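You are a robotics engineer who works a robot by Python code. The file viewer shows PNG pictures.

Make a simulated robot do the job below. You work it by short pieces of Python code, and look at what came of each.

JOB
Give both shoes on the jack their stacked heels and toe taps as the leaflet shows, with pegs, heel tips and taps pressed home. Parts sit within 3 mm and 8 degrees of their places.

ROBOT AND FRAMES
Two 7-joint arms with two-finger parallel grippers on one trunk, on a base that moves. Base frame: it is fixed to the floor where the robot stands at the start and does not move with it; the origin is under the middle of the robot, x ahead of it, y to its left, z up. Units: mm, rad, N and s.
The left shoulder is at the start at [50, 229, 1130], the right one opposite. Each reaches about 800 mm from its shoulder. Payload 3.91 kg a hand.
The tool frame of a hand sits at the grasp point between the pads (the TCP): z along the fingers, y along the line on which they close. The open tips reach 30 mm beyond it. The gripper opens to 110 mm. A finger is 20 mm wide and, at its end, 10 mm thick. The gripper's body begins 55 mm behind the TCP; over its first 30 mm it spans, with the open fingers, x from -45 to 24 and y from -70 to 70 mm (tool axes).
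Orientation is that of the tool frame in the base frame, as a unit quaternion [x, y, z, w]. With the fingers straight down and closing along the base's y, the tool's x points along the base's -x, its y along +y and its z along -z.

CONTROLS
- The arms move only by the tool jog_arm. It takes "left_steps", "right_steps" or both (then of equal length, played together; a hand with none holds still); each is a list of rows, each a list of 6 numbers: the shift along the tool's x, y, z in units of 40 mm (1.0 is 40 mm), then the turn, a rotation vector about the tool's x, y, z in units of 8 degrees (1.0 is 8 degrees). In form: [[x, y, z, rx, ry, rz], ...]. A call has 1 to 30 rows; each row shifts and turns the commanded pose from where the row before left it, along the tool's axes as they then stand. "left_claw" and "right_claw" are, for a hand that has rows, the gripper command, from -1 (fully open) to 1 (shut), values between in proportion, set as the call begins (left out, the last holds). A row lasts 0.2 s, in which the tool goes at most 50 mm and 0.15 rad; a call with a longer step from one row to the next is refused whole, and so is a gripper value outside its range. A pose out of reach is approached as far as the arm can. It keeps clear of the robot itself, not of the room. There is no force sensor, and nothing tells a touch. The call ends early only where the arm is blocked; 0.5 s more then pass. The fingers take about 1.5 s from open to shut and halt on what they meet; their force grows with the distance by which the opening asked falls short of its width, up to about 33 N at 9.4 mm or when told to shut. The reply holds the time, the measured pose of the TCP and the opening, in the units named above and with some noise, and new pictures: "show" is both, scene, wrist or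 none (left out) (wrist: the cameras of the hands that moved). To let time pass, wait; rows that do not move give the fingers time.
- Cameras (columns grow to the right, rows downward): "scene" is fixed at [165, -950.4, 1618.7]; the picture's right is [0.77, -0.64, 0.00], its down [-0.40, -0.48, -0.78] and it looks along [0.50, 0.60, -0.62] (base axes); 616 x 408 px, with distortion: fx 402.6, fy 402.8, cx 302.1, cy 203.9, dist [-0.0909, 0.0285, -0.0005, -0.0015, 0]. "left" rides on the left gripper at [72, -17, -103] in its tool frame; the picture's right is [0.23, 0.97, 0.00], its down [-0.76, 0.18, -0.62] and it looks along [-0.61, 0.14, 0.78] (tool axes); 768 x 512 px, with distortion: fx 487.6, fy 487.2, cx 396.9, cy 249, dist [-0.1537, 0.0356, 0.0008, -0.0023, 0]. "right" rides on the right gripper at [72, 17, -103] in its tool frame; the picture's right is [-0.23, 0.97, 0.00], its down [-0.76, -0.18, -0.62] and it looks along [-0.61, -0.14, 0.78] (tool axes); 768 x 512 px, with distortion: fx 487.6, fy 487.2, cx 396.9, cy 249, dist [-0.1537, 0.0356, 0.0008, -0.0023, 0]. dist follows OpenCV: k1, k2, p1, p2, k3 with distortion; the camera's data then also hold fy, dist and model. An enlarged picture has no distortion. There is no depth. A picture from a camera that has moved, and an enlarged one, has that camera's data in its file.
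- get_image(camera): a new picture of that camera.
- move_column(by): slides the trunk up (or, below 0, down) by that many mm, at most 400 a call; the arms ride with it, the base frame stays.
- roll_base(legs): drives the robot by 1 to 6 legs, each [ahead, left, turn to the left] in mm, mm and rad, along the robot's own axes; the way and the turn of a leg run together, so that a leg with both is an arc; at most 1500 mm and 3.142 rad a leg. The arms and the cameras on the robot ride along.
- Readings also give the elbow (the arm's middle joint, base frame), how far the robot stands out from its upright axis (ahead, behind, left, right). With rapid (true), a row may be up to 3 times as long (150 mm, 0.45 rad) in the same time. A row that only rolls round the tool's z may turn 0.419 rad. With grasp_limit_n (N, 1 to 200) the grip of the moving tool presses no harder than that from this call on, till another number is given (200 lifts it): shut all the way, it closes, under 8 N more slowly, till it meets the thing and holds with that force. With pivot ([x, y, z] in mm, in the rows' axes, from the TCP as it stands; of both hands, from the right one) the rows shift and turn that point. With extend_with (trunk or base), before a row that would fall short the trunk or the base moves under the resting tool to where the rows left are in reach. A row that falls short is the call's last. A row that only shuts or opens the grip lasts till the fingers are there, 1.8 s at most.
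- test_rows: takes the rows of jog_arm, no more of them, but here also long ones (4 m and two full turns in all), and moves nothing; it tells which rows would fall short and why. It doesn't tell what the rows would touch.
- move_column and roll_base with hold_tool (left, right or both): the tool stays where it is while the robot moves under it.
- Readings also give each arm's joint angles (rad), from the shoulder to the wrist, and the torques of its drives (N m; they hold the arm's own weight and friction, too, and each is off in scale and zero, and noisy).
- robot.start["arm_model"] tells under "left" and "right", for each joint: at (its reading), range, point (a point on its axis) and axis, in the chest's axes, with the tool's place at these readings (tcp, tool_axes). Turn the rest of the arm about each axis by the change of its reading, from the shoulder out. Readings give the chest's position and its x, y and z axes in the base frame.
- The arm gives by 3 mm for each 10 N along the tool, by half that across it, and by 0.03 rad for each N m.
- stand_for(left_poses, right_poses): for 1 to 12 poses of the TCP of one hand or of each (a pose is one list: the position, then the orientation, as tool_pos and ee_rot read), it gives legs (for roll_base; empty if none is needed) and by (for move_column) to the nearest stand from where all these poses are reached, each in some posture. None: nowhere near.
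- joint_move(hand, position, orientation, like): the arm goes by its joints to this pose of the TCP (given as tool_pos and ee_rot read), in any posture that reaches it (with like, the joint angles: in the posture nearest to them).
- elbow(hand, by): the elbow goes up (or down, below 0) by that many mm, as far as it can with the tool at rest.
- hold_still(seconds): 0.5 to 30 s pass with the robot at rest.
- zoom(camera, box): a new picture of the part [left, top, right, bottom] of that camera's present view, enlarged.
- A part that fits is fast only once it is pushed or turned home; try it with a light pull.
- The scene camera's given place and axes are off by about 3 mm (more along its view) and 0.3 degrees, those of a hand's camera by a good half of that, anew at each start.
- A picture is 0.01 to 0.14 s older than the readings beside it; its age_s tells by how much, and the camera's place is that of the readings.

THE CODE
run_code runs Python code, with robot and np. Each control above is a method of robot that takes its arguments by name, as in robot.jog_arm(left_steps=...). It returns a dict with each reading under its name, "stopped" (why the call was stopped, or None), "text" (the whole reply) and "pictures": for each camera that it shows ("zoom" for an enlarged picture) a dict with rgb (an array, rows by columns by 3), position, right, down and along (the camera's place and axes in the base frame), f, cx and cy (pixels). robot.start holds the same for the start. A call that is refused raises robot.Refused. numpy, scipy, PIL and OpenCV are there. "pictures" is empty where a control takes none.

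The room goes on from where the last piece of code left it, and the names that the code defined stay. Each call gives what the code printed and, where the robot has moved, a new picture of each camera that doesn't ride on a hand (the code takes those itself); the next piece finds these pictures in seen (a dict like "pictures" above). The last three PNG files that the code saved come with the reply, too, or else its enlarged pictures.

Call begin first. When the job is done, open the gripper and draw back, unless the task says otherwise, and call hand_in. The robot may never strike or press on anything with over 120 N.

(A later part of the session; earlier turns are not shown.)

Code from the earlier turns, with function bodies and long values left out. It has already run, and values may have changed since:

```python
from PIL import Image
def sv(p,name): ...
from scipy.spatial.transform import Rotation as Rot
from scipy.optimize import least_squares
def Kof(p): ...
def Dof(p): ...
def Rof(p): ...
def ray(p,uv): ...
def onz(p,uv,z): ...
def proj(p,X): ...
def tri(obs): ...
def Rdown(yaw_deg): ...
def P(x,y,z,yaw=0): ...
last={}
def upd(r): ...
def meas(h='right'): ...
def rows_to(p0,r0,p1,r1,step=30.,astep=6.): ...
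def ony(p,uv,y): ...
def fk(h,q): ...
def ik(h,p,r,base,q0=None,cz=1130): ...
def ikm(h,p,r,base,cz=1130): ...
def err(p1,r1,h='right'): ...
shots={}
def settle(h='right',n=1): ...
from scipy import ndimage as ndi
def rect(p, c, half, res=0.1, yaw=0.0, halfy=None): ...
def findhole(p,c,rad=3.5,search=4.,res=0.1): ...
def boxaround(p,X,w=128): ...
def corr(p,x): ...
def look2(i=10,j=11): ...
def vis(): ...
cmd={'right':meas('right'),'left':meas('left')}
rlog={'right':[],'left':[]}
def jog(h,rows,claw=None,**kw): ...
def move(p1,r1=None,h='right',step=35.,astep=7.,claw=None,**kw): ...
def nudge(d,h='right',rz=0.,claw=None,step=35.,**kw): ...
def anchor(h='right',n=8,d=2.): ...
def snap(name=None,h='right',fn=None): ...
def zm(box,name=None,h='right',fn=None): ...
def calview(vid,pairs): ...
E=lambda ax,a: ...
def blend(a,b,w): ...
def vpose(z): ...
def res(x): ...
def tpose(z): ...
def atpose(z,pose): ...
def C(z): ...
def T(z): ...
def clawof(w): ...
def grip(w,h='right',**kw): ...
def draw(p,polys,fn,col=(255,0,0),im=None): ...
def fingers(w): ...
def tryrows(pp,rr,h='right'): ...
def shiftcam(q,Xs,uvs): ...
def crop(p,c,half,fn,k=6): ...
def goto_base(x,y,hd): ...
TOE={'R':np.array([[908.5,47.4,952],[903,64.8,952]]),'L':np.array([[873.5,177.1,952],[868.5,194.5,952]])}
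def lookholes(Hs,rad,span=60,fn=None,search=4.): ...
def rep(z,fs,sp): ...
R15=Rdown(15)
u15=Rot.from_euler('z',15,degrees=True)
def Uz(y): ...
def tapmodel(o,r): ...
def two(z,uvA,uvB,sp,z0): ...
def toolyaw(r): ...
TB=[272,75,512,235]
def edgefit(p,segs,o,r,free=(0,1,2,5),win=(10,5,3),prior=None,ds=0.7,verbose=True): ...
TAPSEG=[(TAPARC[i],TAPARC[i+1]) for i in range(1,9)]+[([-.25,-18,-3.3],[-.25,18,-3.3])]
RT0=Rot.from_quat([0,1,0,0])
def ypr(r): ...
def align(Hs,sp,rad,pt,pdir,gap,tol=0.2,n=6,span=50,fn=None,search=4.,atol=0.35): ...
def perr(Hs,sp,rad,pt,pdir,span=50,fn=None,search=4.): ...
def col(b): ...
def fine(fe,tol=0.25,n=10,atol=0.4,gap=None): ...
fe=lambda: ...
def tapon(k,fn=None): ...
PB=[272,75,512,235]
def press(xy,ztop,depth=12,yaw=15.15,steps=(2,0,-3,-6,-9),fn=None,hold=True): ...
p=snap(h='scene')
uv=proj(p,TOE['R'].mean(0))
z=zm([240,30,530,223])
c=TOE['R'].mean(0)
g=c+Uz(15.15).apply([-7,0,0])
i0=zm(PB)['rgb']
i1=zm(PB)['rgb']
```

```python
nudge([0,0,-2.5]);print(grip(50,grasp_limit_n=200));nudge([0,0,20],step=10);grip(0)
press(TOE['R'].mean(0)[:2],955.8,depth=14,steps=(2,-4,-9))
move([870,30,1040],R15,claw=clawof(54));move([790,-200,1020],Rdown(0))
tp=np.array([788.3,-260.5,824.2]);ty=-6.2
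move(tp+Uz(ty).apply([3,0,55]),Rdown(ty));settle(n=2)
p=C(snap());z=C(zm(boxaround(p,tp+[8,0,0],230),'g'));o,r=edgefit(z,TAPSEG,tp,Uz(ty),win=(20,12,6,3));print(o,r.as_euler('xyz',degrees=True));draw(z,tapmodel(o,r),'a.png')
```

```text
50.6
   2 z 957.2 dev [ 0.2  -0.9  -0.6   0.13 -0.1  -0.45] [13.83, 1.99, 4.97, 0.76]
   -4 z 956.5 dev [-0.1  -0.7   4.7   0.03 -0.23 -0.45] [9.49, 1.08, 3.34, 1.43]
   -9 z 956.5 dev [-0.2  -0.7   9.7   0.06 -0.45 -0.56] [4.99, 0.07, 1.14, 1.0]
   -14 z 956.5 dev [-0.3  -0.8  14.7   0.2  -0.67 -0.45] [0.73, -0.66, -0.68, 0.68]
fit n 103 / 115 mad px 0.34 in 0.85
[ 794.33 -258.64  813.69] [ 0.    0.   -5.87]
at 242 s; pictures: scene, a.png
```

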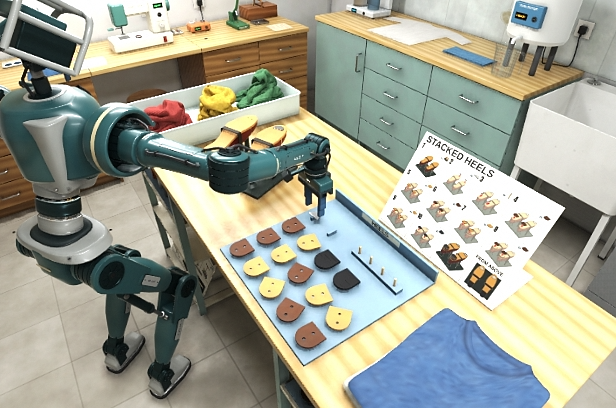

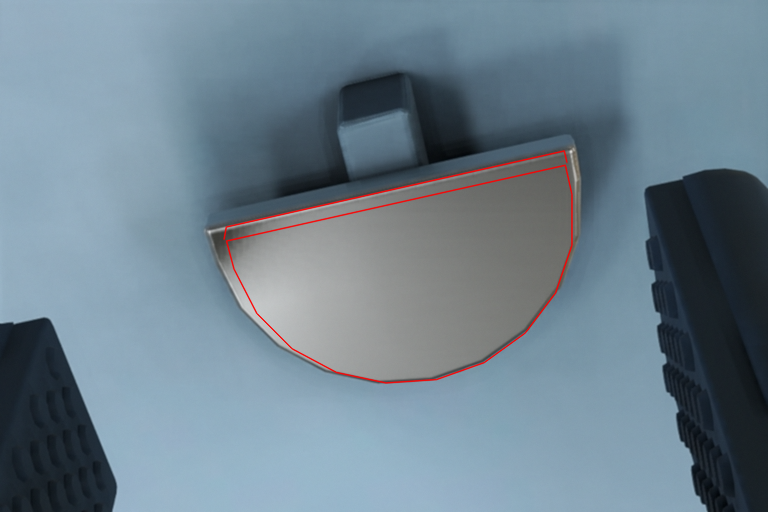

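```python
m,ang=two(z,(210,231),(572,150),39.27,824.6);print(m,ang-90)
o,r=edgefit(z,TAPSEG,m,Uz(ang-90),win=(3,3));print(o,r.as_euler('xyz',degrees=True))
tgt=m+Uz(ang-90).apply([3,0,24.7]);d=tgt-z['pose'][0];print(d)
nudge([d[0],d[1],0],rz=ang-90-toolyaw(z['pose'][1]));nudge([0,0,d[2]],step=10);settle()
o,r=edgefit(T(zm(TB)),TAPSEG,np.array([3,0,24.5]),RT0,win=(6,4,3));print('before',o,ypr(r))
print(grip(44));print(grip(0,grasp_limit_n=25))
nudge([0,0,30],step=8);settle();print(last['right_grip_width'])
zg=T(zm(TB,'g2'));o,r=edgefit(zg,TAPSEG,np.array([3,0,24.]),RT0,win=(8,4,3));print('held',o,ypr(r));draw(zg,tapmodel(o,r),'a.png')
```

```text
[ 788.71 -257.3   823.52] -5.940807316610602
fit n 115 / 115 mad px 0.41 in 0.88
[ 788.01 -257.13  824.51] [ 0.   0.  -6.1]
[  0.66   2.86 -31.58]
fit n 94 / 115 mad px 0.2 in 0.98
before [ 4.55 -0.93 22.59] [0.   0.   0.13]
43.5
39.0
39.0
fit n 114 / 115 mad px 0.22 in 0.94
held [ 4.3  -0.01 22.78] [ 0.    0.   -1.08]
at 248 s; pictures: scene, a.png
```

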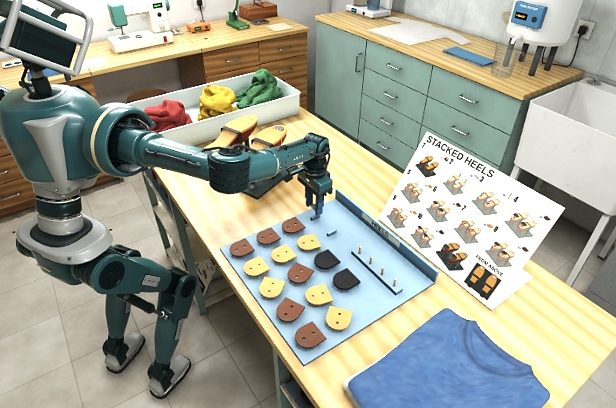

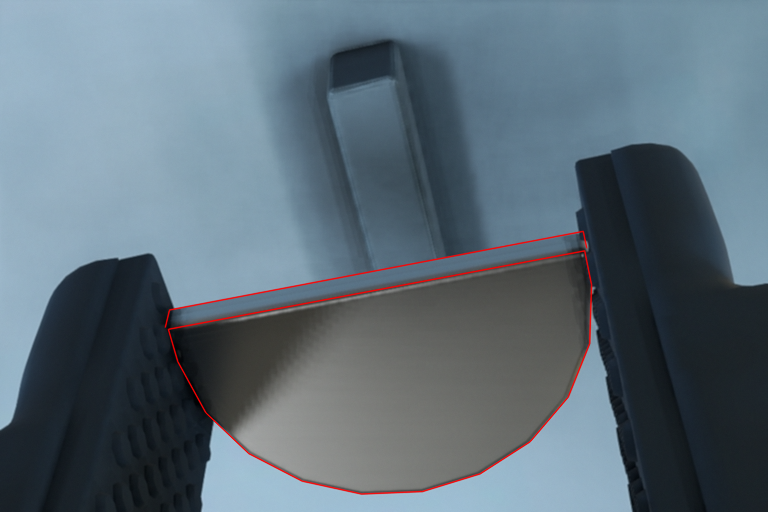

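```python
move([800,-250,1020],Rdown(0));move(TOE['L'].mean(0)+u15.apply([-6,0,75]),Rdown(16.2))
move(TOE['L'].mean(0)+u15.apply([-6,0,56]),Rdown(16.2),step=10);settle()
zg=T(zm(TB,'g2'));o,r=edgefit(zg,TAPSEG,o,r,win=(4,3));print('held',o,ypr(r));draw(zg,tapmodel(o,r),'a.png')
PT=o+r.apply([10.0,0,-9.45]);PD=r.apply([0,1,0]);print(PT)
fe=lambda: perr(TOE['L'],18,2.5,PT,PD,search=2.5,fn='b.png')
res_=fine(fe,gap=23.)
```

```text
fit n 104 / 115 mad px 0.23 in 0.98
held [ 4.13  0.   22.97] [ 0.    0.   -1.27]
[-5.87 -0.22 32.42]
no holes
at 253 s; pictures: scene, a.png, b.png
```

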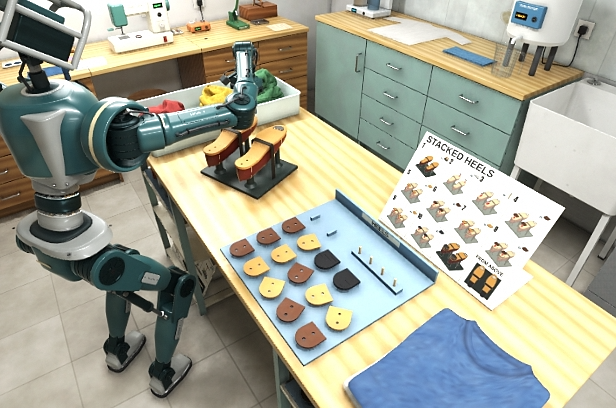

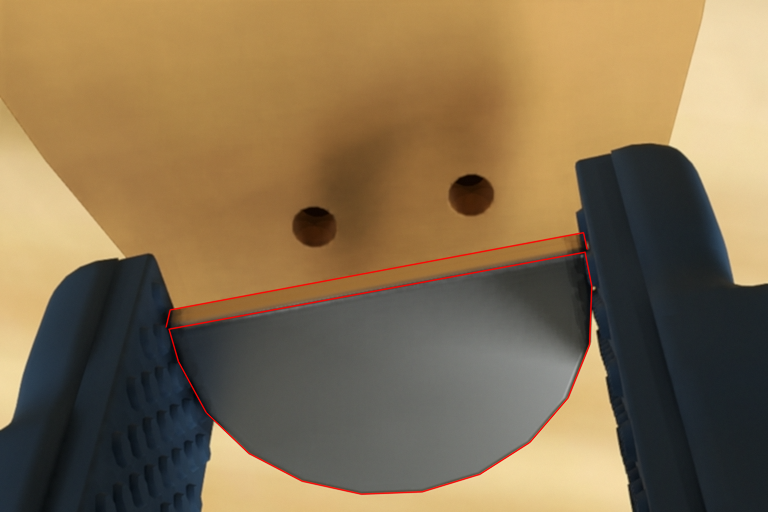

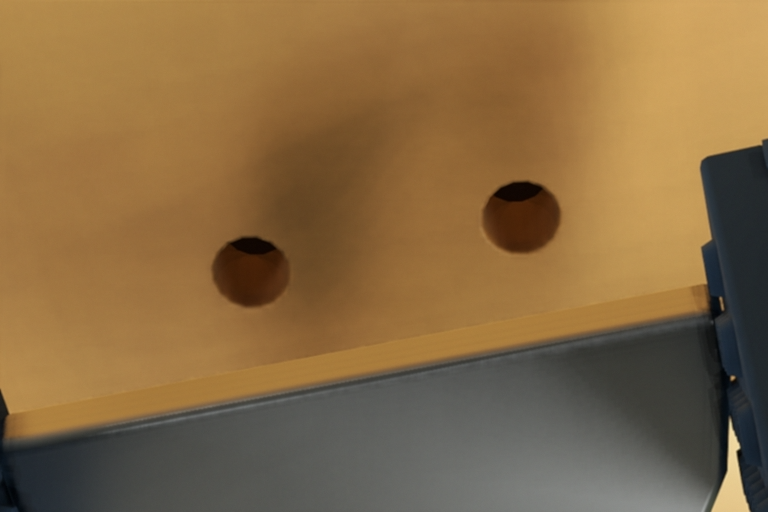

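```python
from scipy.signal import fftconvolve
def findhole(p,c,rad=3.5,search=4.,res=0.05,arc=None,dbg=False):
    im,X=rect(p,c,rad+search+1.0,res)
    f=np.log(ndi.gaussian_filter(im.astype(float),(1.5,1.5,0))+25)
    gy,gx=np.gradient(f,axis=(0,1))
    Jxx=(gx*gx).sum(-1);Jyy=(gy*gy).sum(-1);Jxy=(gx*gy).sum(-1);mag=np.sqrt(Jxx+Jyy)+1e-9
    w=np.minimum(mag,0.03)/mag**2   # capped strength
    n=int((rad+0.4)/res);yy,xx=np.mgrid[-n:n+1,-n:n+1];rr=np.hypot(xx,yy)+1e-9;ring=np.exp(-0.5*((rr*res-rad)/0.12)**2)
    sc=fftconvolve(Jxx*w,ring*(xx/rr)**2,'same')+fftconvolve(Jyy*w,ring*(yy/rr)**2,'same')+2*fftconvolve(Jxy*w,ring*xx*yy/rr**2,'same')
    N=sc.shape[0];Y,Xx=np.mgrid[:N,:N];sc[np.hypot(Y-N/2,Xx-N/2)*res>search]=0
    ci=np.array(np.unravel_index(sc.argmax(),sc.shape),float);r=rad/res
    fl=ndi.gaussian_filter(im.astype(float),(1.,1.,0))
    for wv in (0.35,0.2):
        th=np.linspace(0,2*np.pi,96,endpoint=False);sN=np.arange(-wv/res-2,wv/res+2.01,0.25)
        Q0=ci[0]+(r+sN)[None]*np.cos(th)[:,None];Q1=ci[1]+(r+sN)[None]*np.sin(th)[:,None]
        v=np.stack([ndi.map_coordinates(fl[...,k],[Q0,Q1],order=1,mode='nearest') for k in range(3)],-1)
        g=np.linalg.norm(v[:,16:]-v[:,:-16],axis=-1);j=g.argmax(1);ok=(j>0)&(j<g.shape[1]-1)&(g.max(1)>6)
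        if ok.sum()<45: return None
        ro=r+sN[8:-8][j];pts=np.c_[ci[0]+ro*np.cos(th),ci[1]+ro*np.sin(th)][ok]
        s=least_squares(lambda x:np.linalg.norm(pts-x[:2],axis=1)-x[2],[ci[0],ci[1],r],loss='cauchy',f_scale=0.06/res);ci=s.x[:2];r=s.x[2]
    cc=np.array([ndi.map_coordinates(X[...,i],[[ci[0]],[ci[1]]],order=1)[0] for i in range(3)])
    return cc,r*res,np.median(np.abs(s.fun))*res,ok.sum()
z,fs=lookholes(TOE['L'],2.5,50,search=3.5);print(fs)
fe=lambda: perr(TOE['L'],18,2.5,PT,PD,search=3.5,fn='b.png')
res_=fine(fe,gap=23.)
```

```text
[(array([870.3 , 177.51, 952.3 ]), np.float64(2.5170489950051946), np.float64(0.023268895519287725), np.int64(96)), (array([865.62, 194.96, 952.3 ]), np.float64(2.5142914802821923), np.float64(0.013625568025016223), np.int64(96))]
  e [ -2.2   -0.33 -22.8 ] 0.47
  e [  0.56  -0.26 -22.66] -0.02
  e [  0.44  -0.19 -22.77] -0.02
  e [  0.33  -0.16 -22.68] -0.01
  e [  0.31  -0.26 -23.12] -0.0
  e [ -0.51   0.4  -23.02] -0.05
  e [ -0.17   0.12 -22.99] -0.04
at 261 s; pictures: scene, b.png
```

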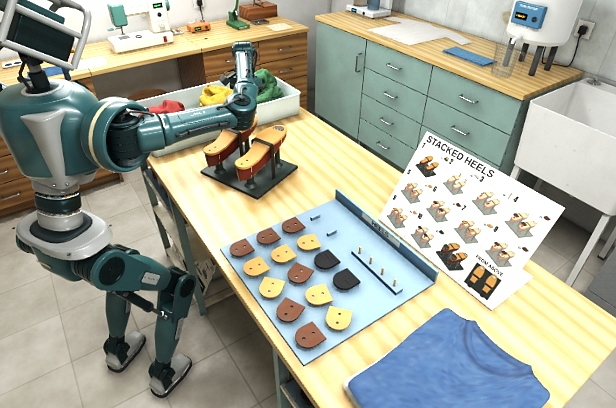

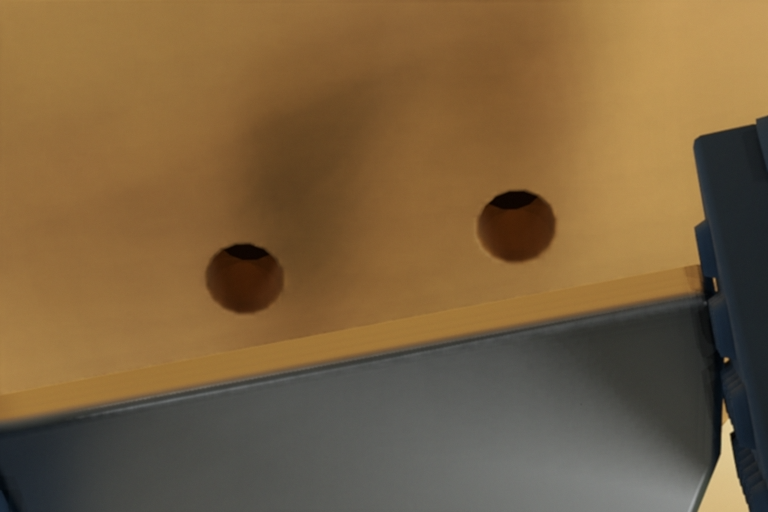

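```python
TOE['L']=res_[2].copy()
col(-20);i0=zm([200,20,600,287])['rgb']
for i in range(3):
    col(-1.75);z=zm(TB,'g3');o_,r_=edgefit(T(z),TAPSEG,o,r,free=(0,1,2,4,5),win=(4,3));print(rlog['right'][-1],o_,ypr(r_),last['right_joint torques'])
i1=zm([200,20,600,287])['rgb']
Image.fromarray(np.hstack([i0,i1]).astype(np.uint8)).save('a.png')
```

```text
fit n 114 / 115 mad px 0.22 in 0.93
[ 1.32 -1.53 -0.35  0.34  0.05 -0.34] [ 4.25  0.01 22.93] [-0.   -0.34 -1.24] [15.7, 1.6, 5.34, 1.32, -0.01, 0.16, 0.04]
fit n 112 / 115 mad px 0.19 in 0.95
[ 1.32  0.07  1.1   0.36 -0.06 -0.45] [ 4.27  0.02 22.88] [-0.   -0.28 -1.24] [15.3, 1.46, 5.07, 1.46, 0.0, 0.24, 0.01]
fit n 115 / 115 mad px 0.24 in 0.92
[ 1.32 -0.23  1.05  0.36 -0.06 -0.45] [ 4.12 -0.03 23.19] [-0.01 -0.57 -1.23] [15.27, 1.35, 5.09, 1.2, 0.04, 0.15, -0.01]
at 264 s; pictures: scene, a.png
```

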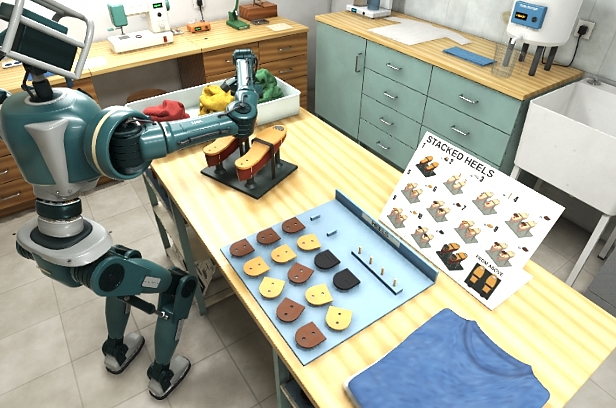

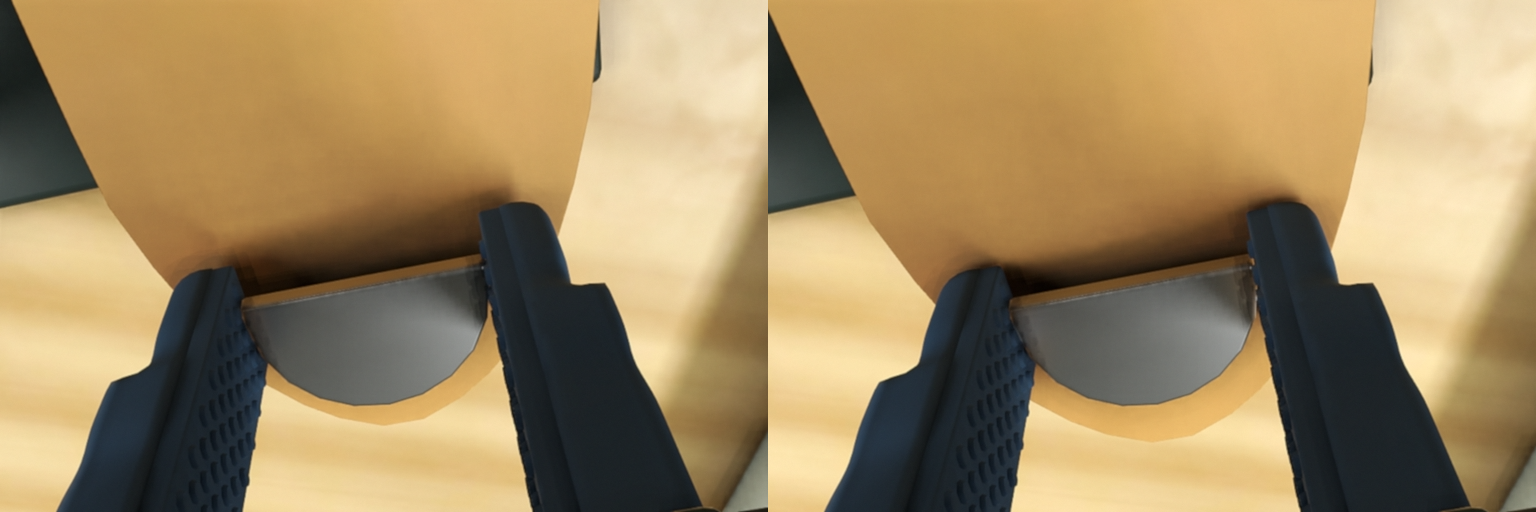

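```python
print(grip(50,grasp_limit_n=200));i0=zm([200,20,600,287])['rgb']
col(25.25);grip(0)
press(TOE['L'].mean(0)[:2],955.8,depth=14,steps=(2,0,-4,-9),fn='b.png')
c=TOE['L'].mean(0);g=c+Uz(15.15).apply([-7,0,0]);grip(48);i1=zm([200,20,600,287])['rgb']
Image.fromarray(np.hstack([i0,i1]).astype(np.uint8)).save('a.png')
```

```text
50.1
   2 z 957.7 dev [ 0.44  1.47 -0.1  -0.03  0.23 -0.22] [15.57, 1.63, 4.96, 1.53]
   0 z 956.6 dev [ 2.34  0.87  0.8  -0.03  0.23 -0.22] [15.06, 1.34, 5.09, 1.44]
   -4 z 956.7 dev [ 2.34  0.67  4.9   0.13 -0.1  -0.2 ] [11.36, 0.94, 3.5, 1.03]
   -9 z 956.7 dev [ 2.24  0.67  9.9   0.16 -0.33 -0.09] [6.96, 0.16, 1.51, 0.43]
   -14 z 956.7 dev [ 2.04  0.57 14.9   0.4  -0.41 -0.33] [1.92, 0.37, -0.81, 0.62]
at 276 s; pictures: scene, b.png, a.png
```

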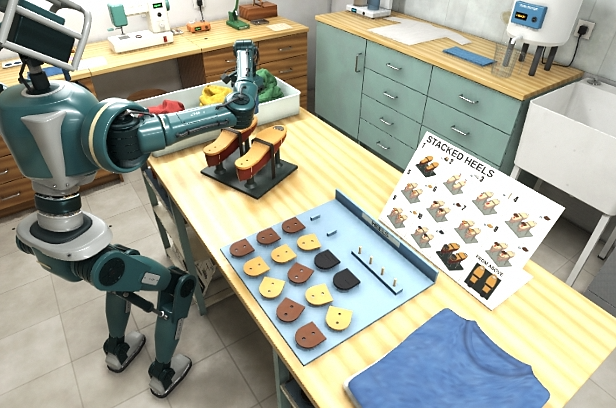

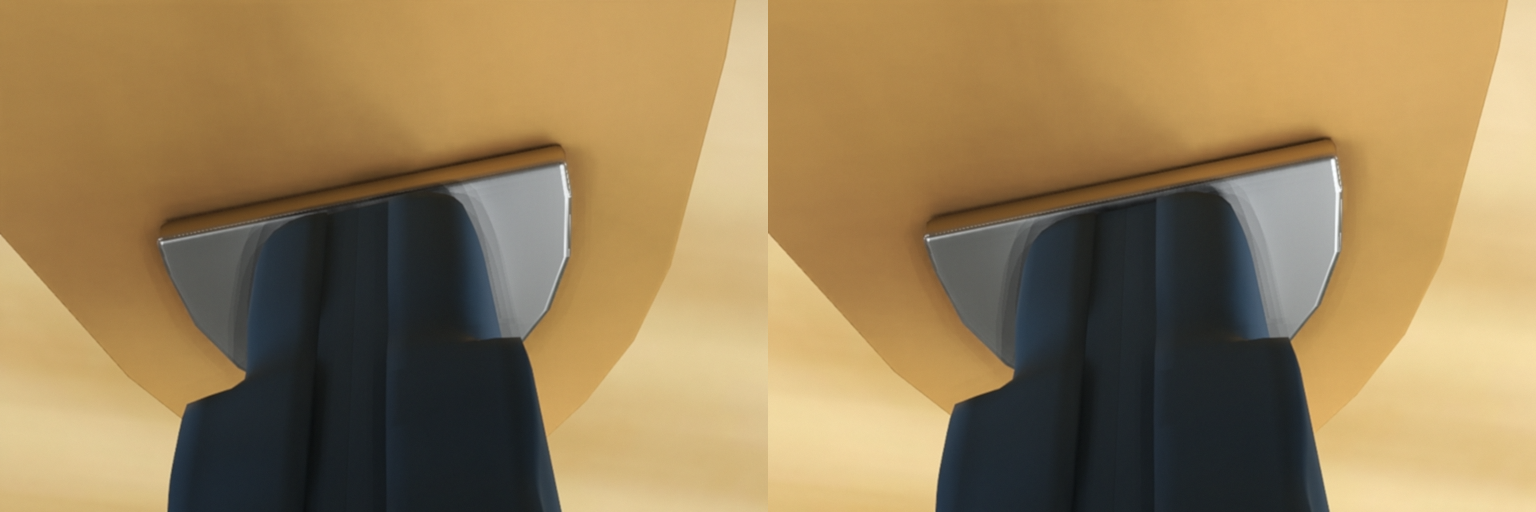

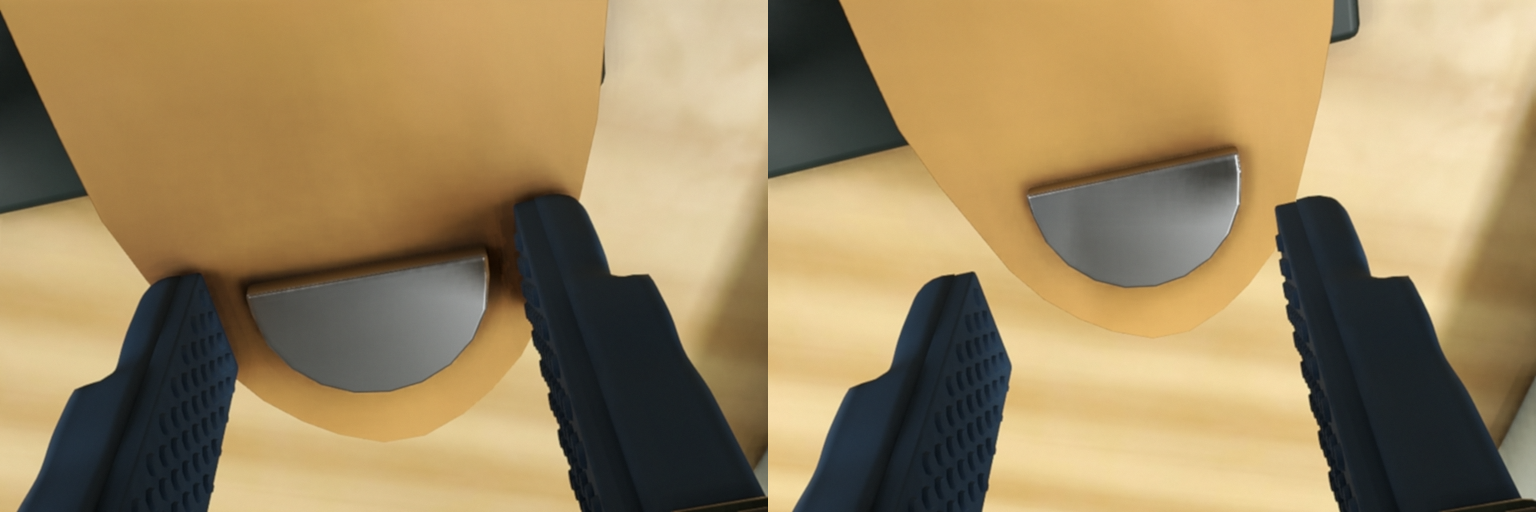

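```python
move([g[0],g[1],952+31.0],Rdown(15.15),step=8);settle()
print(grip(0,grasp_limit_n=6));settle(n=3)
i0=zm(PB)['rgb'];print(rlog['right'][-1],last['right_grip_width'])
nudge([0,0,3]);settle();i1=zm(PB)['rgb'];print(rlog['right'][-1],last['right_grip_width'])
Image.fromarray(np.hstack([i0,i1]).astype(np.uint8)).save('a.png')
nudge([0,0,-3]);print(grip(50,grasp_limit_n=200));nudge([0,0,20],step=10);grip(0)
press(TOE['L'].mean(0)[:2],955.8,depth=13,steps=(2,-4,-9))
move([830,150,1050],R15,claw=-1);move([720,-200,1050],Rdown(5))
```

```text
39.3
[ 0.29  0.   -1.6  -0.02  0.11 -0.2 ] 39.3
[ 1.99  0.5  -0.2   0.11  0.02 -0.2 ] 28.4
50.3
   2 z 957.7 dev [ 0.74 -0.73 -0.1  -0.1  -0.13  0.02] [15.4, 1.52, 5.1, 1.61]
   -4 z 956.3 dev [ 1.24 -1.43  4.5   0.16 -0.33 -0.09] [11.36, 1.15, 3.37, 0.84]
   -9 z 956.3 dev [ 1.24 -1.43  9.5   0.16 -0.33 -0.09] [6.94, 0.4, 1.56, 0.92]
   -13 z 956.3 dev [ 1.14 -1.43 13.5   0.17 -0.44  0.02] [3.67, -0.86, -0.11, -0.1]
at 296 s; pictures: scene, a.png
```

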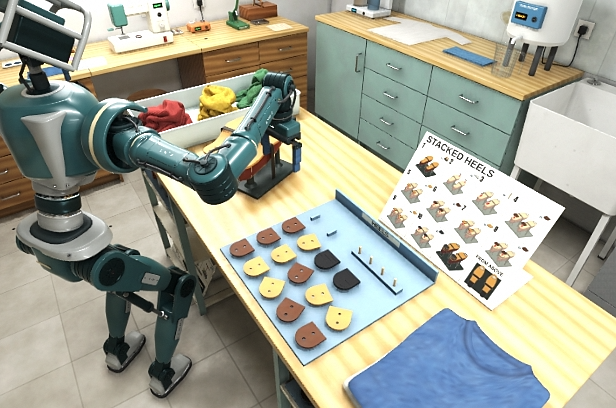

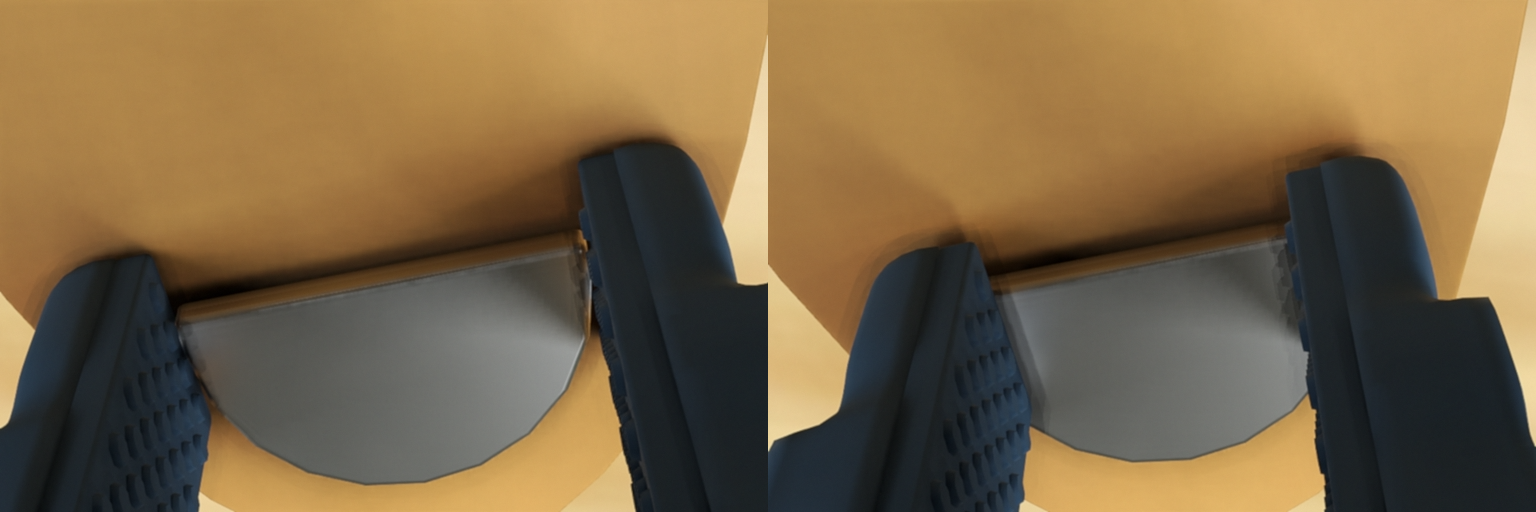

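```python
goto_base(235,-35,15)
anchor(n=10)
HEEL={'R':np.array([[708.2,-1.4,918],[733.3,5.4,918]]),'L':np.array([[670.2,137.4,918],[695.3,144.2,918]])}
R15=Rdown(15.15);u15=Uz(15.15)
move([700,-150,1040],R15)
for k in 'RL':
    c=HEEL[k].mean(0);hs=[]
    for off in ([-20,0,90],[0,0,60]):
        pp=c+u15.apply(off)
        if tryrows(pp,R15):
            move(pp,R15);settle();z,fs=lookholes(HEEL[k],3.2,span=80,fn='a.png' if k=='R' else 'b.png');print(k,rlog['right'][-1],last['right_joint angles'])
            if fs: hs.append(rep(z,fs,26.));print([f[2:] for f in fs])
    nudge([0,0,60])
```

```text
None [235.5, -35.2, 0.259] [639.6, -476.1, 1050.2] [428.5, 419.6, 1130.1]
anchor [-0.95  0.64 -0.88 -0.01 -0.23 -0.1 ] [0.73 0.68 0.71 0.   0.   0.05]
R [ 0.55  1.53  2.9   0.03 -0.23 -0.09] [1.55, 0.487, -1.363, 1.688, 1.571, -1.768, 1.189]
   holes [[707.35, -2.32, 918.0], [732.21, 4.41, 918.0]] r [np.float64(3.35), np.float64(3.34)] sp 25.759 ang 15.17 by spacing [720.62   1.09 916.2 ]
[(np.float64(0.022346486880082495), np.int64(96)), (np.float64(0.022450324490957387), np.int64(96))]
R [-1.05  1.9   3.5   0.03 -0.23 -0.09] [1.503, 0.468, -1.393, 1.613, 1.511, -1.719, 1.126]
   holes [[706.6, -1.73, 918.0], [731.37, 5.0, 918.0]] r [np.float64(3.34), np.float64(3.34)] sp 25.677 ang 15.19 by spacing [719.87   1.64 915.95]
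[(np.float64(0.023967384329931108), np.int64(96)), (np.float64(0.02313493448518358), np.int64(96))]
L [ 2.05  2.33  3.5   0.02 -0.11 -0.09] [1.614, 0.059, -1.443, 1.36, 1.583, -1.707, 1.293]
   holes [[669.97, 136.85, 918.0], [695.0, 143.65, 918.0]] r [np.float64(3.37), np.float64(3.37)] sp 25.929 ang 15.21 by spacing [682.73 140.26 917.47]
[(np.float64(0.023606670936370477), np.int64(96)), (np.float64(0.024383240378390528), np.int64(96))]
L [ 0.65  1.    1.7   0.02 -0.11 -0.09] [1.567, 0.044, -1.473, 1.283, 1.536, -1.662, 1.227]
   holes [[669.53, 136.99, 918.0], [694.36, 143.73, 918.0]] r [np.float64(3.35), np.float64(3.34)] sp 25.725 ang 15.19 by spacing [682.7  140.37 916.28]
[(np.float64(0.023224803987012523), np.int64(96)), (np.float64(0.02238887645015062), np.int64(96))]
at 316 s; pictures: scene, a.png, b.png
```

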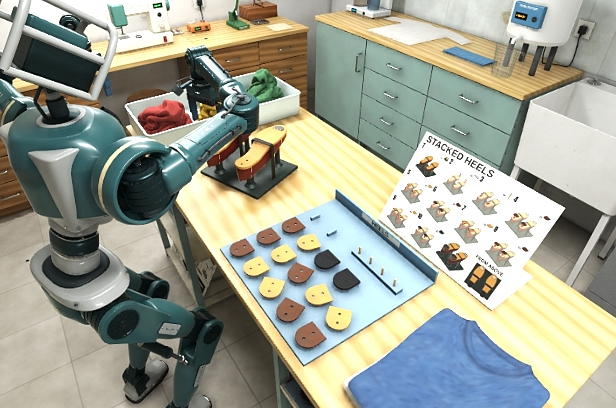

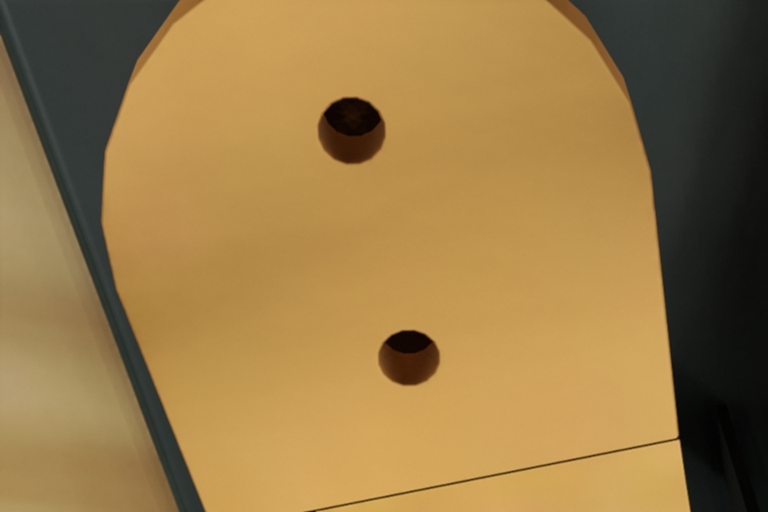

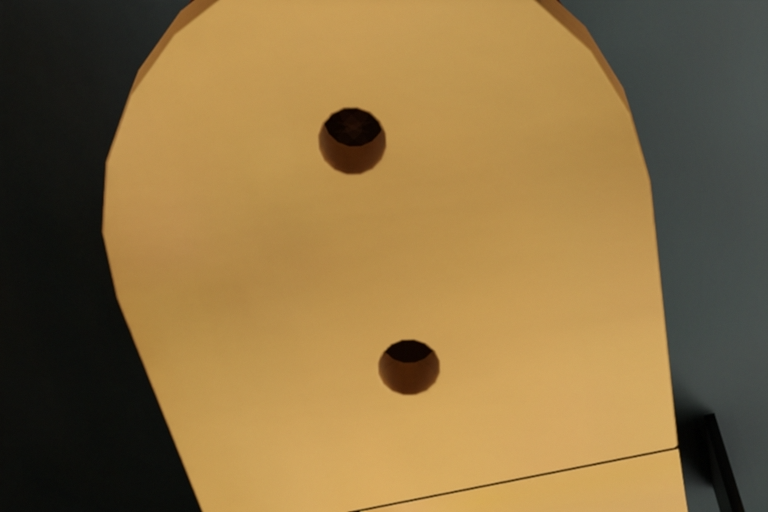

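```python
print(np.array(rlog['right'][-10:]))
def reanchor(h='right',n=8):
    e=np.mean(rlog[h][-n:],0);p,r=cmd[h];cmd[h]=(p+e[:3],Rot.from_rotvec(np.radians(e[3:]))*r);rlog[h].clear();print('reanchor',e)
reanchor()
HEEL={'R':np.array([720.2,1.9,917.5])+Uz(15.18).apply([[-13,0,0],[13,0,0]]),'L':np.array([682.9,140.8,917.5])+Uz(15.18).apply([[-13,0,0],[13,0,0]])}
move([700,-150,1030],Rdown(10));move([740,-440,960],Rdown(-6))
PG=np.array([[783.9,-458.9,820],[778.9,-504.6,820],[773.9,-550.3,820],[768.9,-596,820]])
move(PG[0]+[-5,0,80],Rdown(-6));settle();p=C(snap());z=C(zm(boxaround(p,PG[0]+[0,0,12],150),'pg0'));sv(z,'a.png');print(rlog['right'][-1])
rr=Rdown(-6)*E('y',-35);move(PG[0]+[-110,10,85],rr);settle();p=C(snap());z=C(zm(boxaround(p,PG[0]+[0,0,12],150),'pg1'));sv(z,'b.png');print(rlog['right'][-1])
```

```text
[[ 0.55  1.83  2.7  -0.1  -0.13 -0.09]
 [ 0.55  1.53  2.9   0.03 -0.23 -0.09]
 [-1.15  1.9   3.4   0.03 -0.23 -0.09]
 [-1.05  1.9   3.5   0.03 -0.23 -0.09]
 [ 0.35  2.2   1.2   0.02 -0.11 -0.09]
 [ 2.05  2.33  3.4   0.02 -0.11 -0.09]
 [ 2.05  2.33  3.5   0.02 -0.11 -0.09]
 [ 0.85  1.    1.5   0.02 -0.11 -0.09]
 [ 0.65  1.    1.7   0.02 -0.11 -0.09]
 [ 0.15  0.    1.4   0.02 -0.11 -0.09]]
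reanchor [ 0.49  1.58  2.45  0.02 -0.14 -0.09]
[ 0.7   0.9  -1.7   0.34 -0.02  0.27]
[ 3.6  -1.2  -2.1  -0.02  0.16 -0.02]
at 324 s; pictures: scene, a.png, b.png
```

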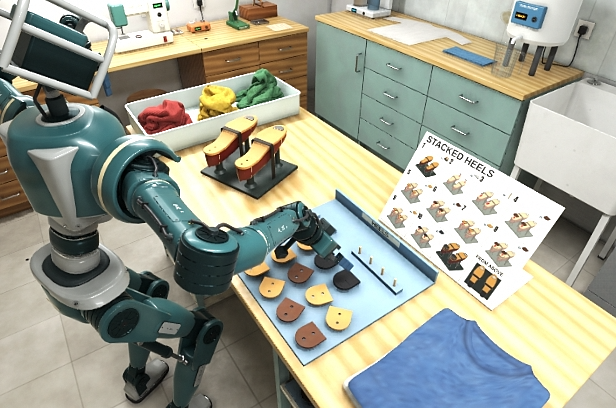

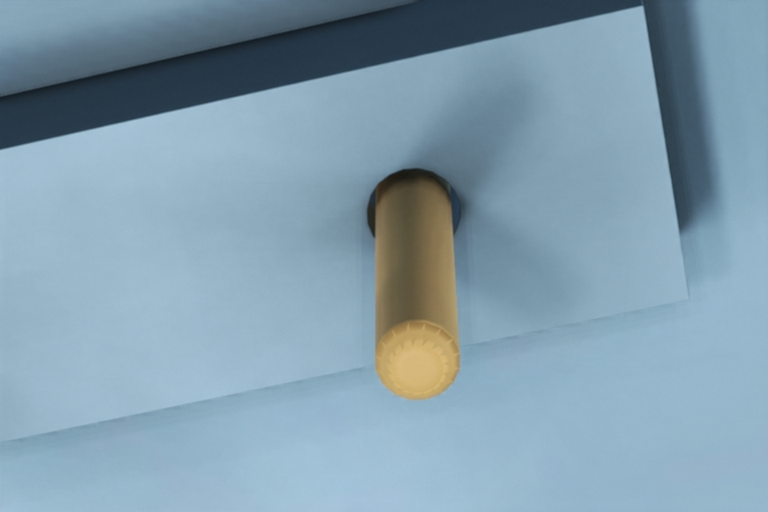

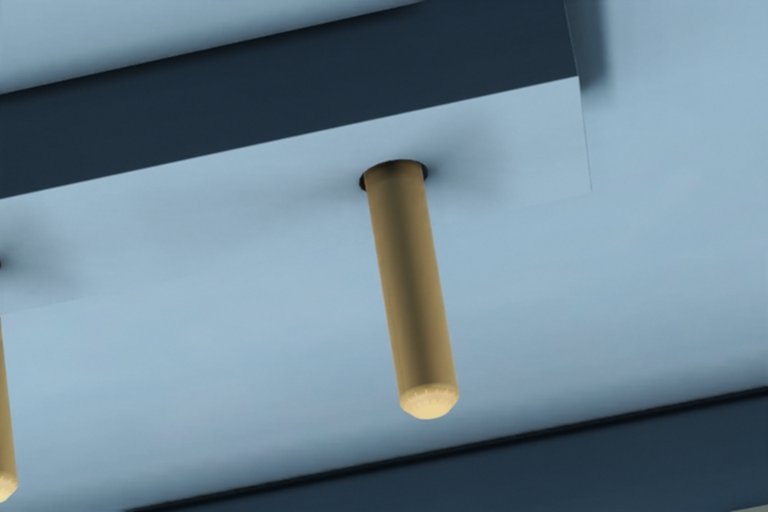

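```python
a,b=C(shots['pg0']),C(shots['pg1'])
c1,e=tri([(a,(642,7)),(b,(577,76))]);c2,e2=tri([(a,(688,299)),(b,(592,191))]);print(c1,e,c2,e2)
b2=shiftcam(b,[onz(a,(642,7),821),onz(a,(688,299),821)],[(577,76),(592,191)])
top,e=tri([(a,(418.5,366)),(b2,(430.5,411))]);print('top',top,e)
sock,e=tri([(a,(414.5,212)),(b2,(394,177))]);print('sock',sock,e)
print('r peg',42.5/a['f']*((top-a['position'])@Rof(a)[:,2]),'r sock',47.5/a['f']*((sock-a['position'])@Rof(a)[:,2]))
print('foot of holder',tri([(a,(410,2)),(b2,(415,3))]))
n=np.cross(c2-c1,[0,0,1])
for uv in [(0,95),(415,3)]:
    d=ray(b2,uv)[0];A=onz(b2,(0,199),821);B=onz(b2,(577,76),821);nn=np.cross(B-A,[0,0,1]);o=b2['position'];print(o+d*((A-o)@nn)/(d@nn))
```

```text
[ 775.24 -435.67  821.91] [0.20583074984335253, 0.20583074984339617] [ 798.88 -438.16  821.89] [0.26629240377566893, 0.26629240377569874]
shift [-0.41 -0.42 -0.48] [ 0.51 -0.29 -0.62  0.26]
top [ 785.03 -456.95  847.85] [0.11712501265737589, 0.11712501265734669]
sock [ 785.17 -456.94  821.18] [0.03939805927432491, 0.03939805927444712]
r peg 2.956370559263947 r sock 3.7197169105886876
foot of holder (array([ 773.46, -451.69,  809.49]), [1.5196231827873896, 1.5196231827873765])
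[ 769.48 -493.39  809.2 ]
[ 774.06 -450.25  809.09]
at 324 s; pictures: none, as the robot has not moved
```

```python
def pegsegs(cam,top,length,r=3.0,ch=1.8,rt=1.8,ends=('top',),zr=None):
    # in the peg's frame (z up, top at 0), silhouettes for a camera at cam (same frame)
    v=np.array(cam[:2])-0;D=np.linalg.norm(v);a0=np.arctan2(v[1],v[0]);da=np.arccos(r/D)
    segs=[];z0,z1=zr if zr else (-ch,-length+ch)
    for a in (a0+da,a0-da): segs.append(([r*np.cos(a),r*np.sin(a),z0],[r*np.cos(a),r*np.sin(a),z1]))
    def arc(ac,z,span=70):
        t=ac+np.radians(np.linspace(-span,span,9));P=np.c_[r*np.cos(t),r*np.sin(t),np.full(9,z)];return [(P[i],P[i+1]) for i in range(8)]
    if 'top' in ends: segs+=arc(a0+np.pi,-ch)
    if 'bot' in ends: segs+=arc(a0,-length+ch)
    return segs
def fitpeg(z,top,r0=Rot.identity(),length=38.7,free=(0,1),win=(25,12,5,3),fn=None,verbose=True,**kw):
    sg=pegsegs(r0.inv().apply(z['position']-top),top,length,**kw)
    o,r=edgefit(z,sg,top,r0,free=free,win=win,ds=0.4,verbose=verbose)
    if fn: draw(z,[o+r.apply(np.array(s_)) for s_ in sg],fn)
    return o,r
o,r=fitpeg(a,top,zr=(-2,-22),fn='a.png');print(o)
ZP=847.9
PG=np.array([[785.0,-456.95,ZP]])+np.outer(np.arange(4),Uz(-6.05).apply([0,-46,0]));print(PG)
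def hoverpeg(i,yaw=-6.):
    move(PG[i]+Uz(yaw).apply([5,0,45]),Rdown(yaw),claw=clawof(24));settle(n=2)
    p=C(snap());z=C(zm(boxaround(p,PG[i]+[0,0,-10],150)))
    o,r=fitpeg(z,PG[i],zr=(-2,-22),fn='b.png');print('peg',o,o-PG[i]);return o,z
move(PG[0]+[-20,0,80],Rdown(-6))
o,z=hoverpeg(0)
```

```text
fit n 116 / 116 mad px 0.25 in 1.0
[ 785.5  -457.08  847.85]
[[ 785.   -456.95  847.9 ]
 [ 780.15 -502.69  847.9 ]
 [ 775.3  -548.44  847.9 ]
 [ 770.46 -594.18  847.9 ]]
fit n 116 / 116 mad px 0.23 in 0.98
peg [ 785.83 -456.69  847.9 ] [0.83 0.26 0.  ]
at 327 s; pictures: scene, a.png, b.png
```

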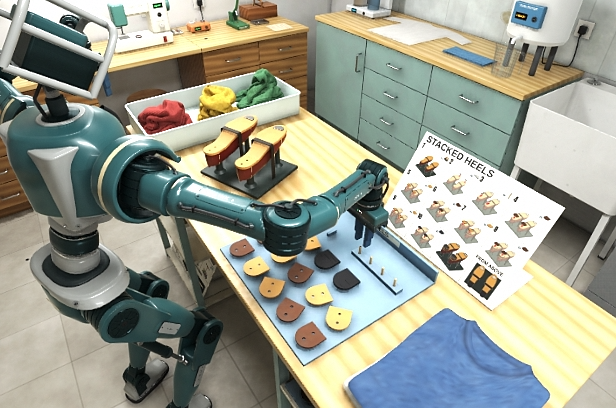

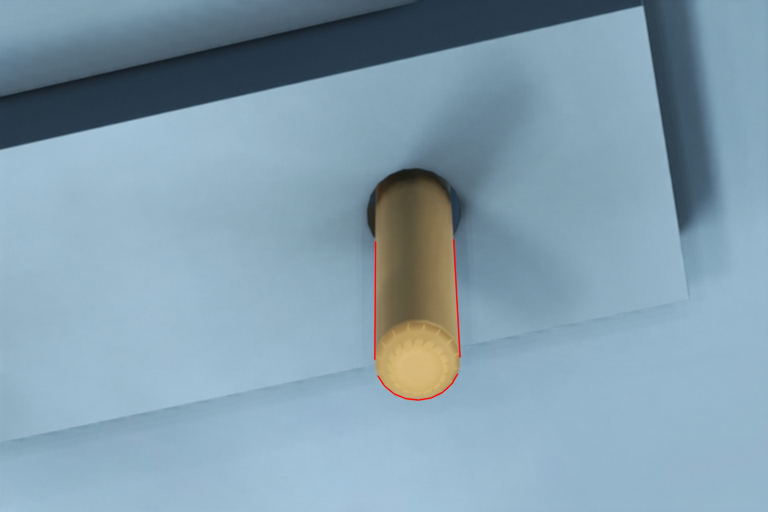

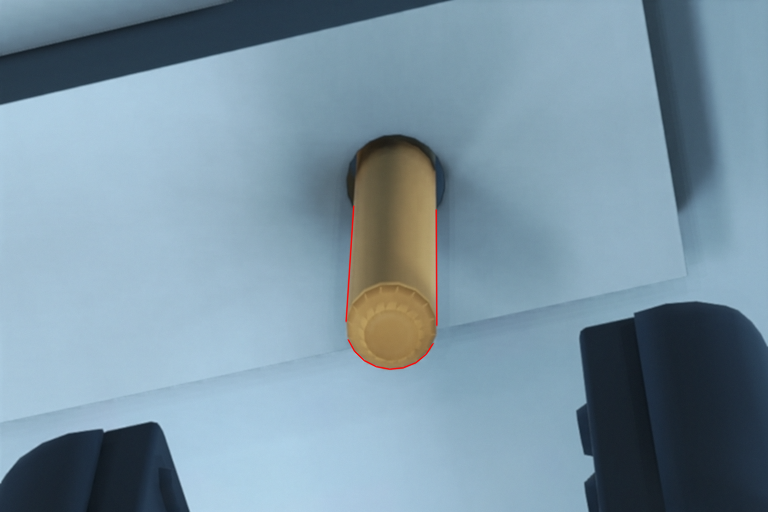

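```python
GB=[310,85,460,255]
def pickpeg(i,o,z,yaw=-6.):
    d=o+Uz(yaw).apply([4.5,0,14])-z['pose'][0]
    nudge([d[0],d[1],0]);nudge([0,0,d[2]],step=12);settle()
    for k in range(4):
        z=C(zm(GB));o,r=fitpeg(z,o,zr=(-2,-22),verbose=False,win=(14,6,3));tp,tr=z['pose'];ot=tr.inv().apply(o-tp);print(' in tool',ot)
        if abs(ot[1])<0.35 and abs(ot[0]-4.5)<1.2: break
        e=tr.apply([ot[0]-4.5,ot[1],0]);nudge([e[0]*.8,e[1]*.8,3]);nudge([0,0,-3]);settle()
    grip(11);w=grip(0,grasp_limit_n=20);i0=zm(GB)['rgb']
    col(25);settle();z=zm(GB,'ph');print('w',w,last['right_grip_width'])
    Image.fromarray(np.hstack([i0,z['rgb']]).astype(np.uint8)).save('a.png')
    return ot
ot=pickpeg(0,o,z)
p=snap(h='scene');uv=proj(p,cmd['right'][0]-[0,0,35]);zs=zm([uv[0]-24,uv[1]-16,uv[0]+24,uv[1]+16],h='scene');sv(zs,'b.png')
```

```text
in tool [ 4.89  1.57 12.7 ]
 in tool [ 4.43  0.17 14.29]
w 4.8 4.8
at 334 s; pictures: scene, a.png, b.png
```

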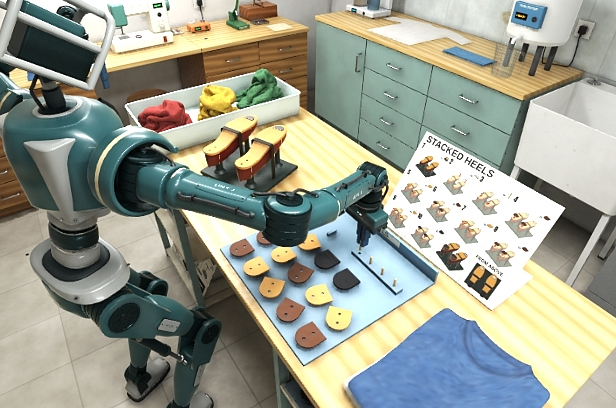

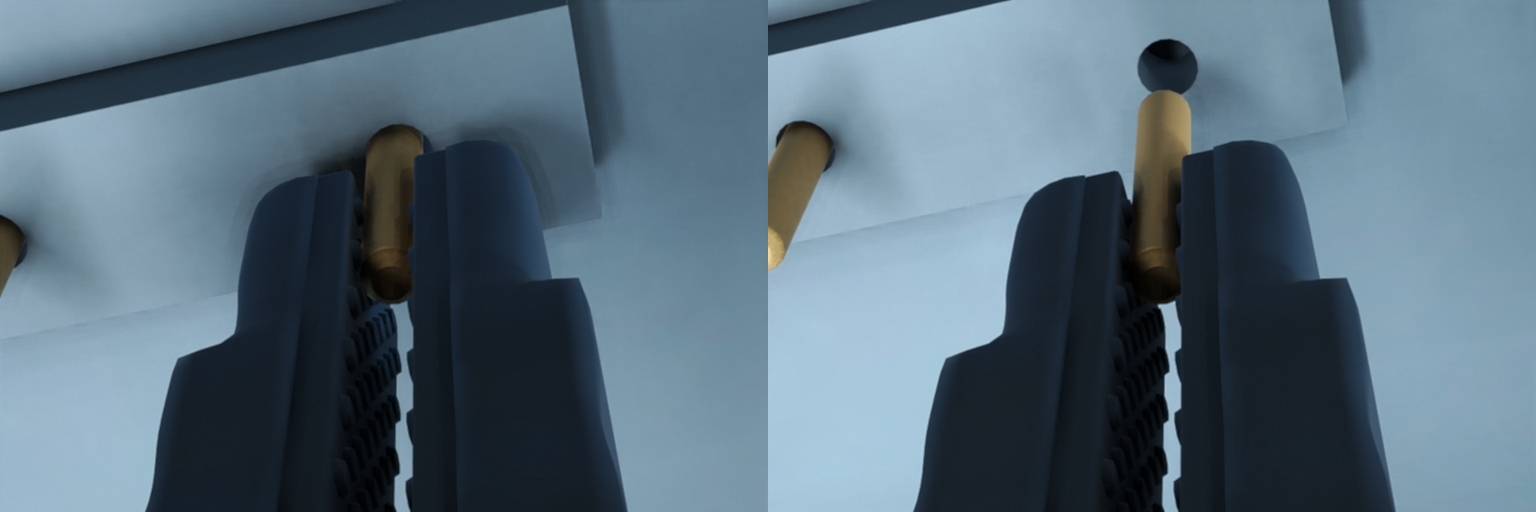

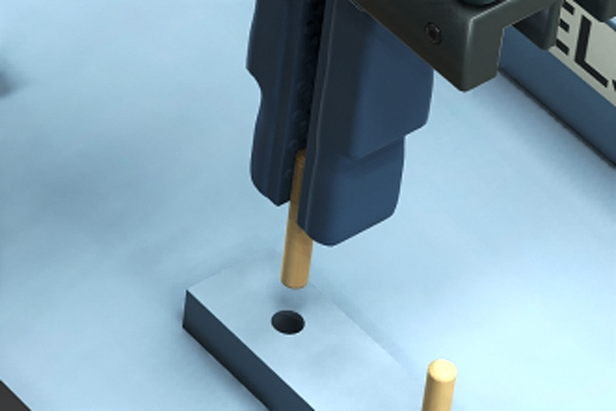

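```python
sk=np.array([785.3,-456.9,821.2]);u0=proj(zs,sk);u1=proj(zs,sk+[0,0,10]);print(u0,(u1-u0)/10, 'gap',39/np.linalg.norm(u1-u0)*10)
zt_=T(shots['ph'])
for L in (36,37,38,39,40):
    sg=pegsegs(RT0.inv().apply(zt_['position']-ot),ot,L,ends=('bot',),zr=(-24,-L+2))
    o,r=edgefit(zt_,sg,ot,RT0,free=(3,4),win=(14,6,3),ds=0.3,verbose=False);print(L,o+r.apply([0,0,-L]),ypr(r))
draw(zt_,[o+r.apply(np.array(s_)) for s_ in sg+pegsegs(RT0.inv().apply(zt_['position']-ot),ot,L)[2:]],'a.png')
crop(zs,(292,300),60,'b.png',6)
```

```text
[284.28 329.68] [ 0.41 -3.27] gap 11.821327227333265
36 [ 6.01  0.21 50.26] [0.06 2.51 0.  ]
37 [ 5.56  0.08 51.27] [-0.15  1.75  0.  ]
38 [ 5.11 -0.04 52.28] [-0.33  1.03  0.  ]
39 [ 4.68 -0.16 53.29] [-0.49  0.37  0.  ]
40 [ 4.26 -0.27 54.29] [-0.64 -0.24  0.  ]
at 334 s; pictures: a.png, b.png
```

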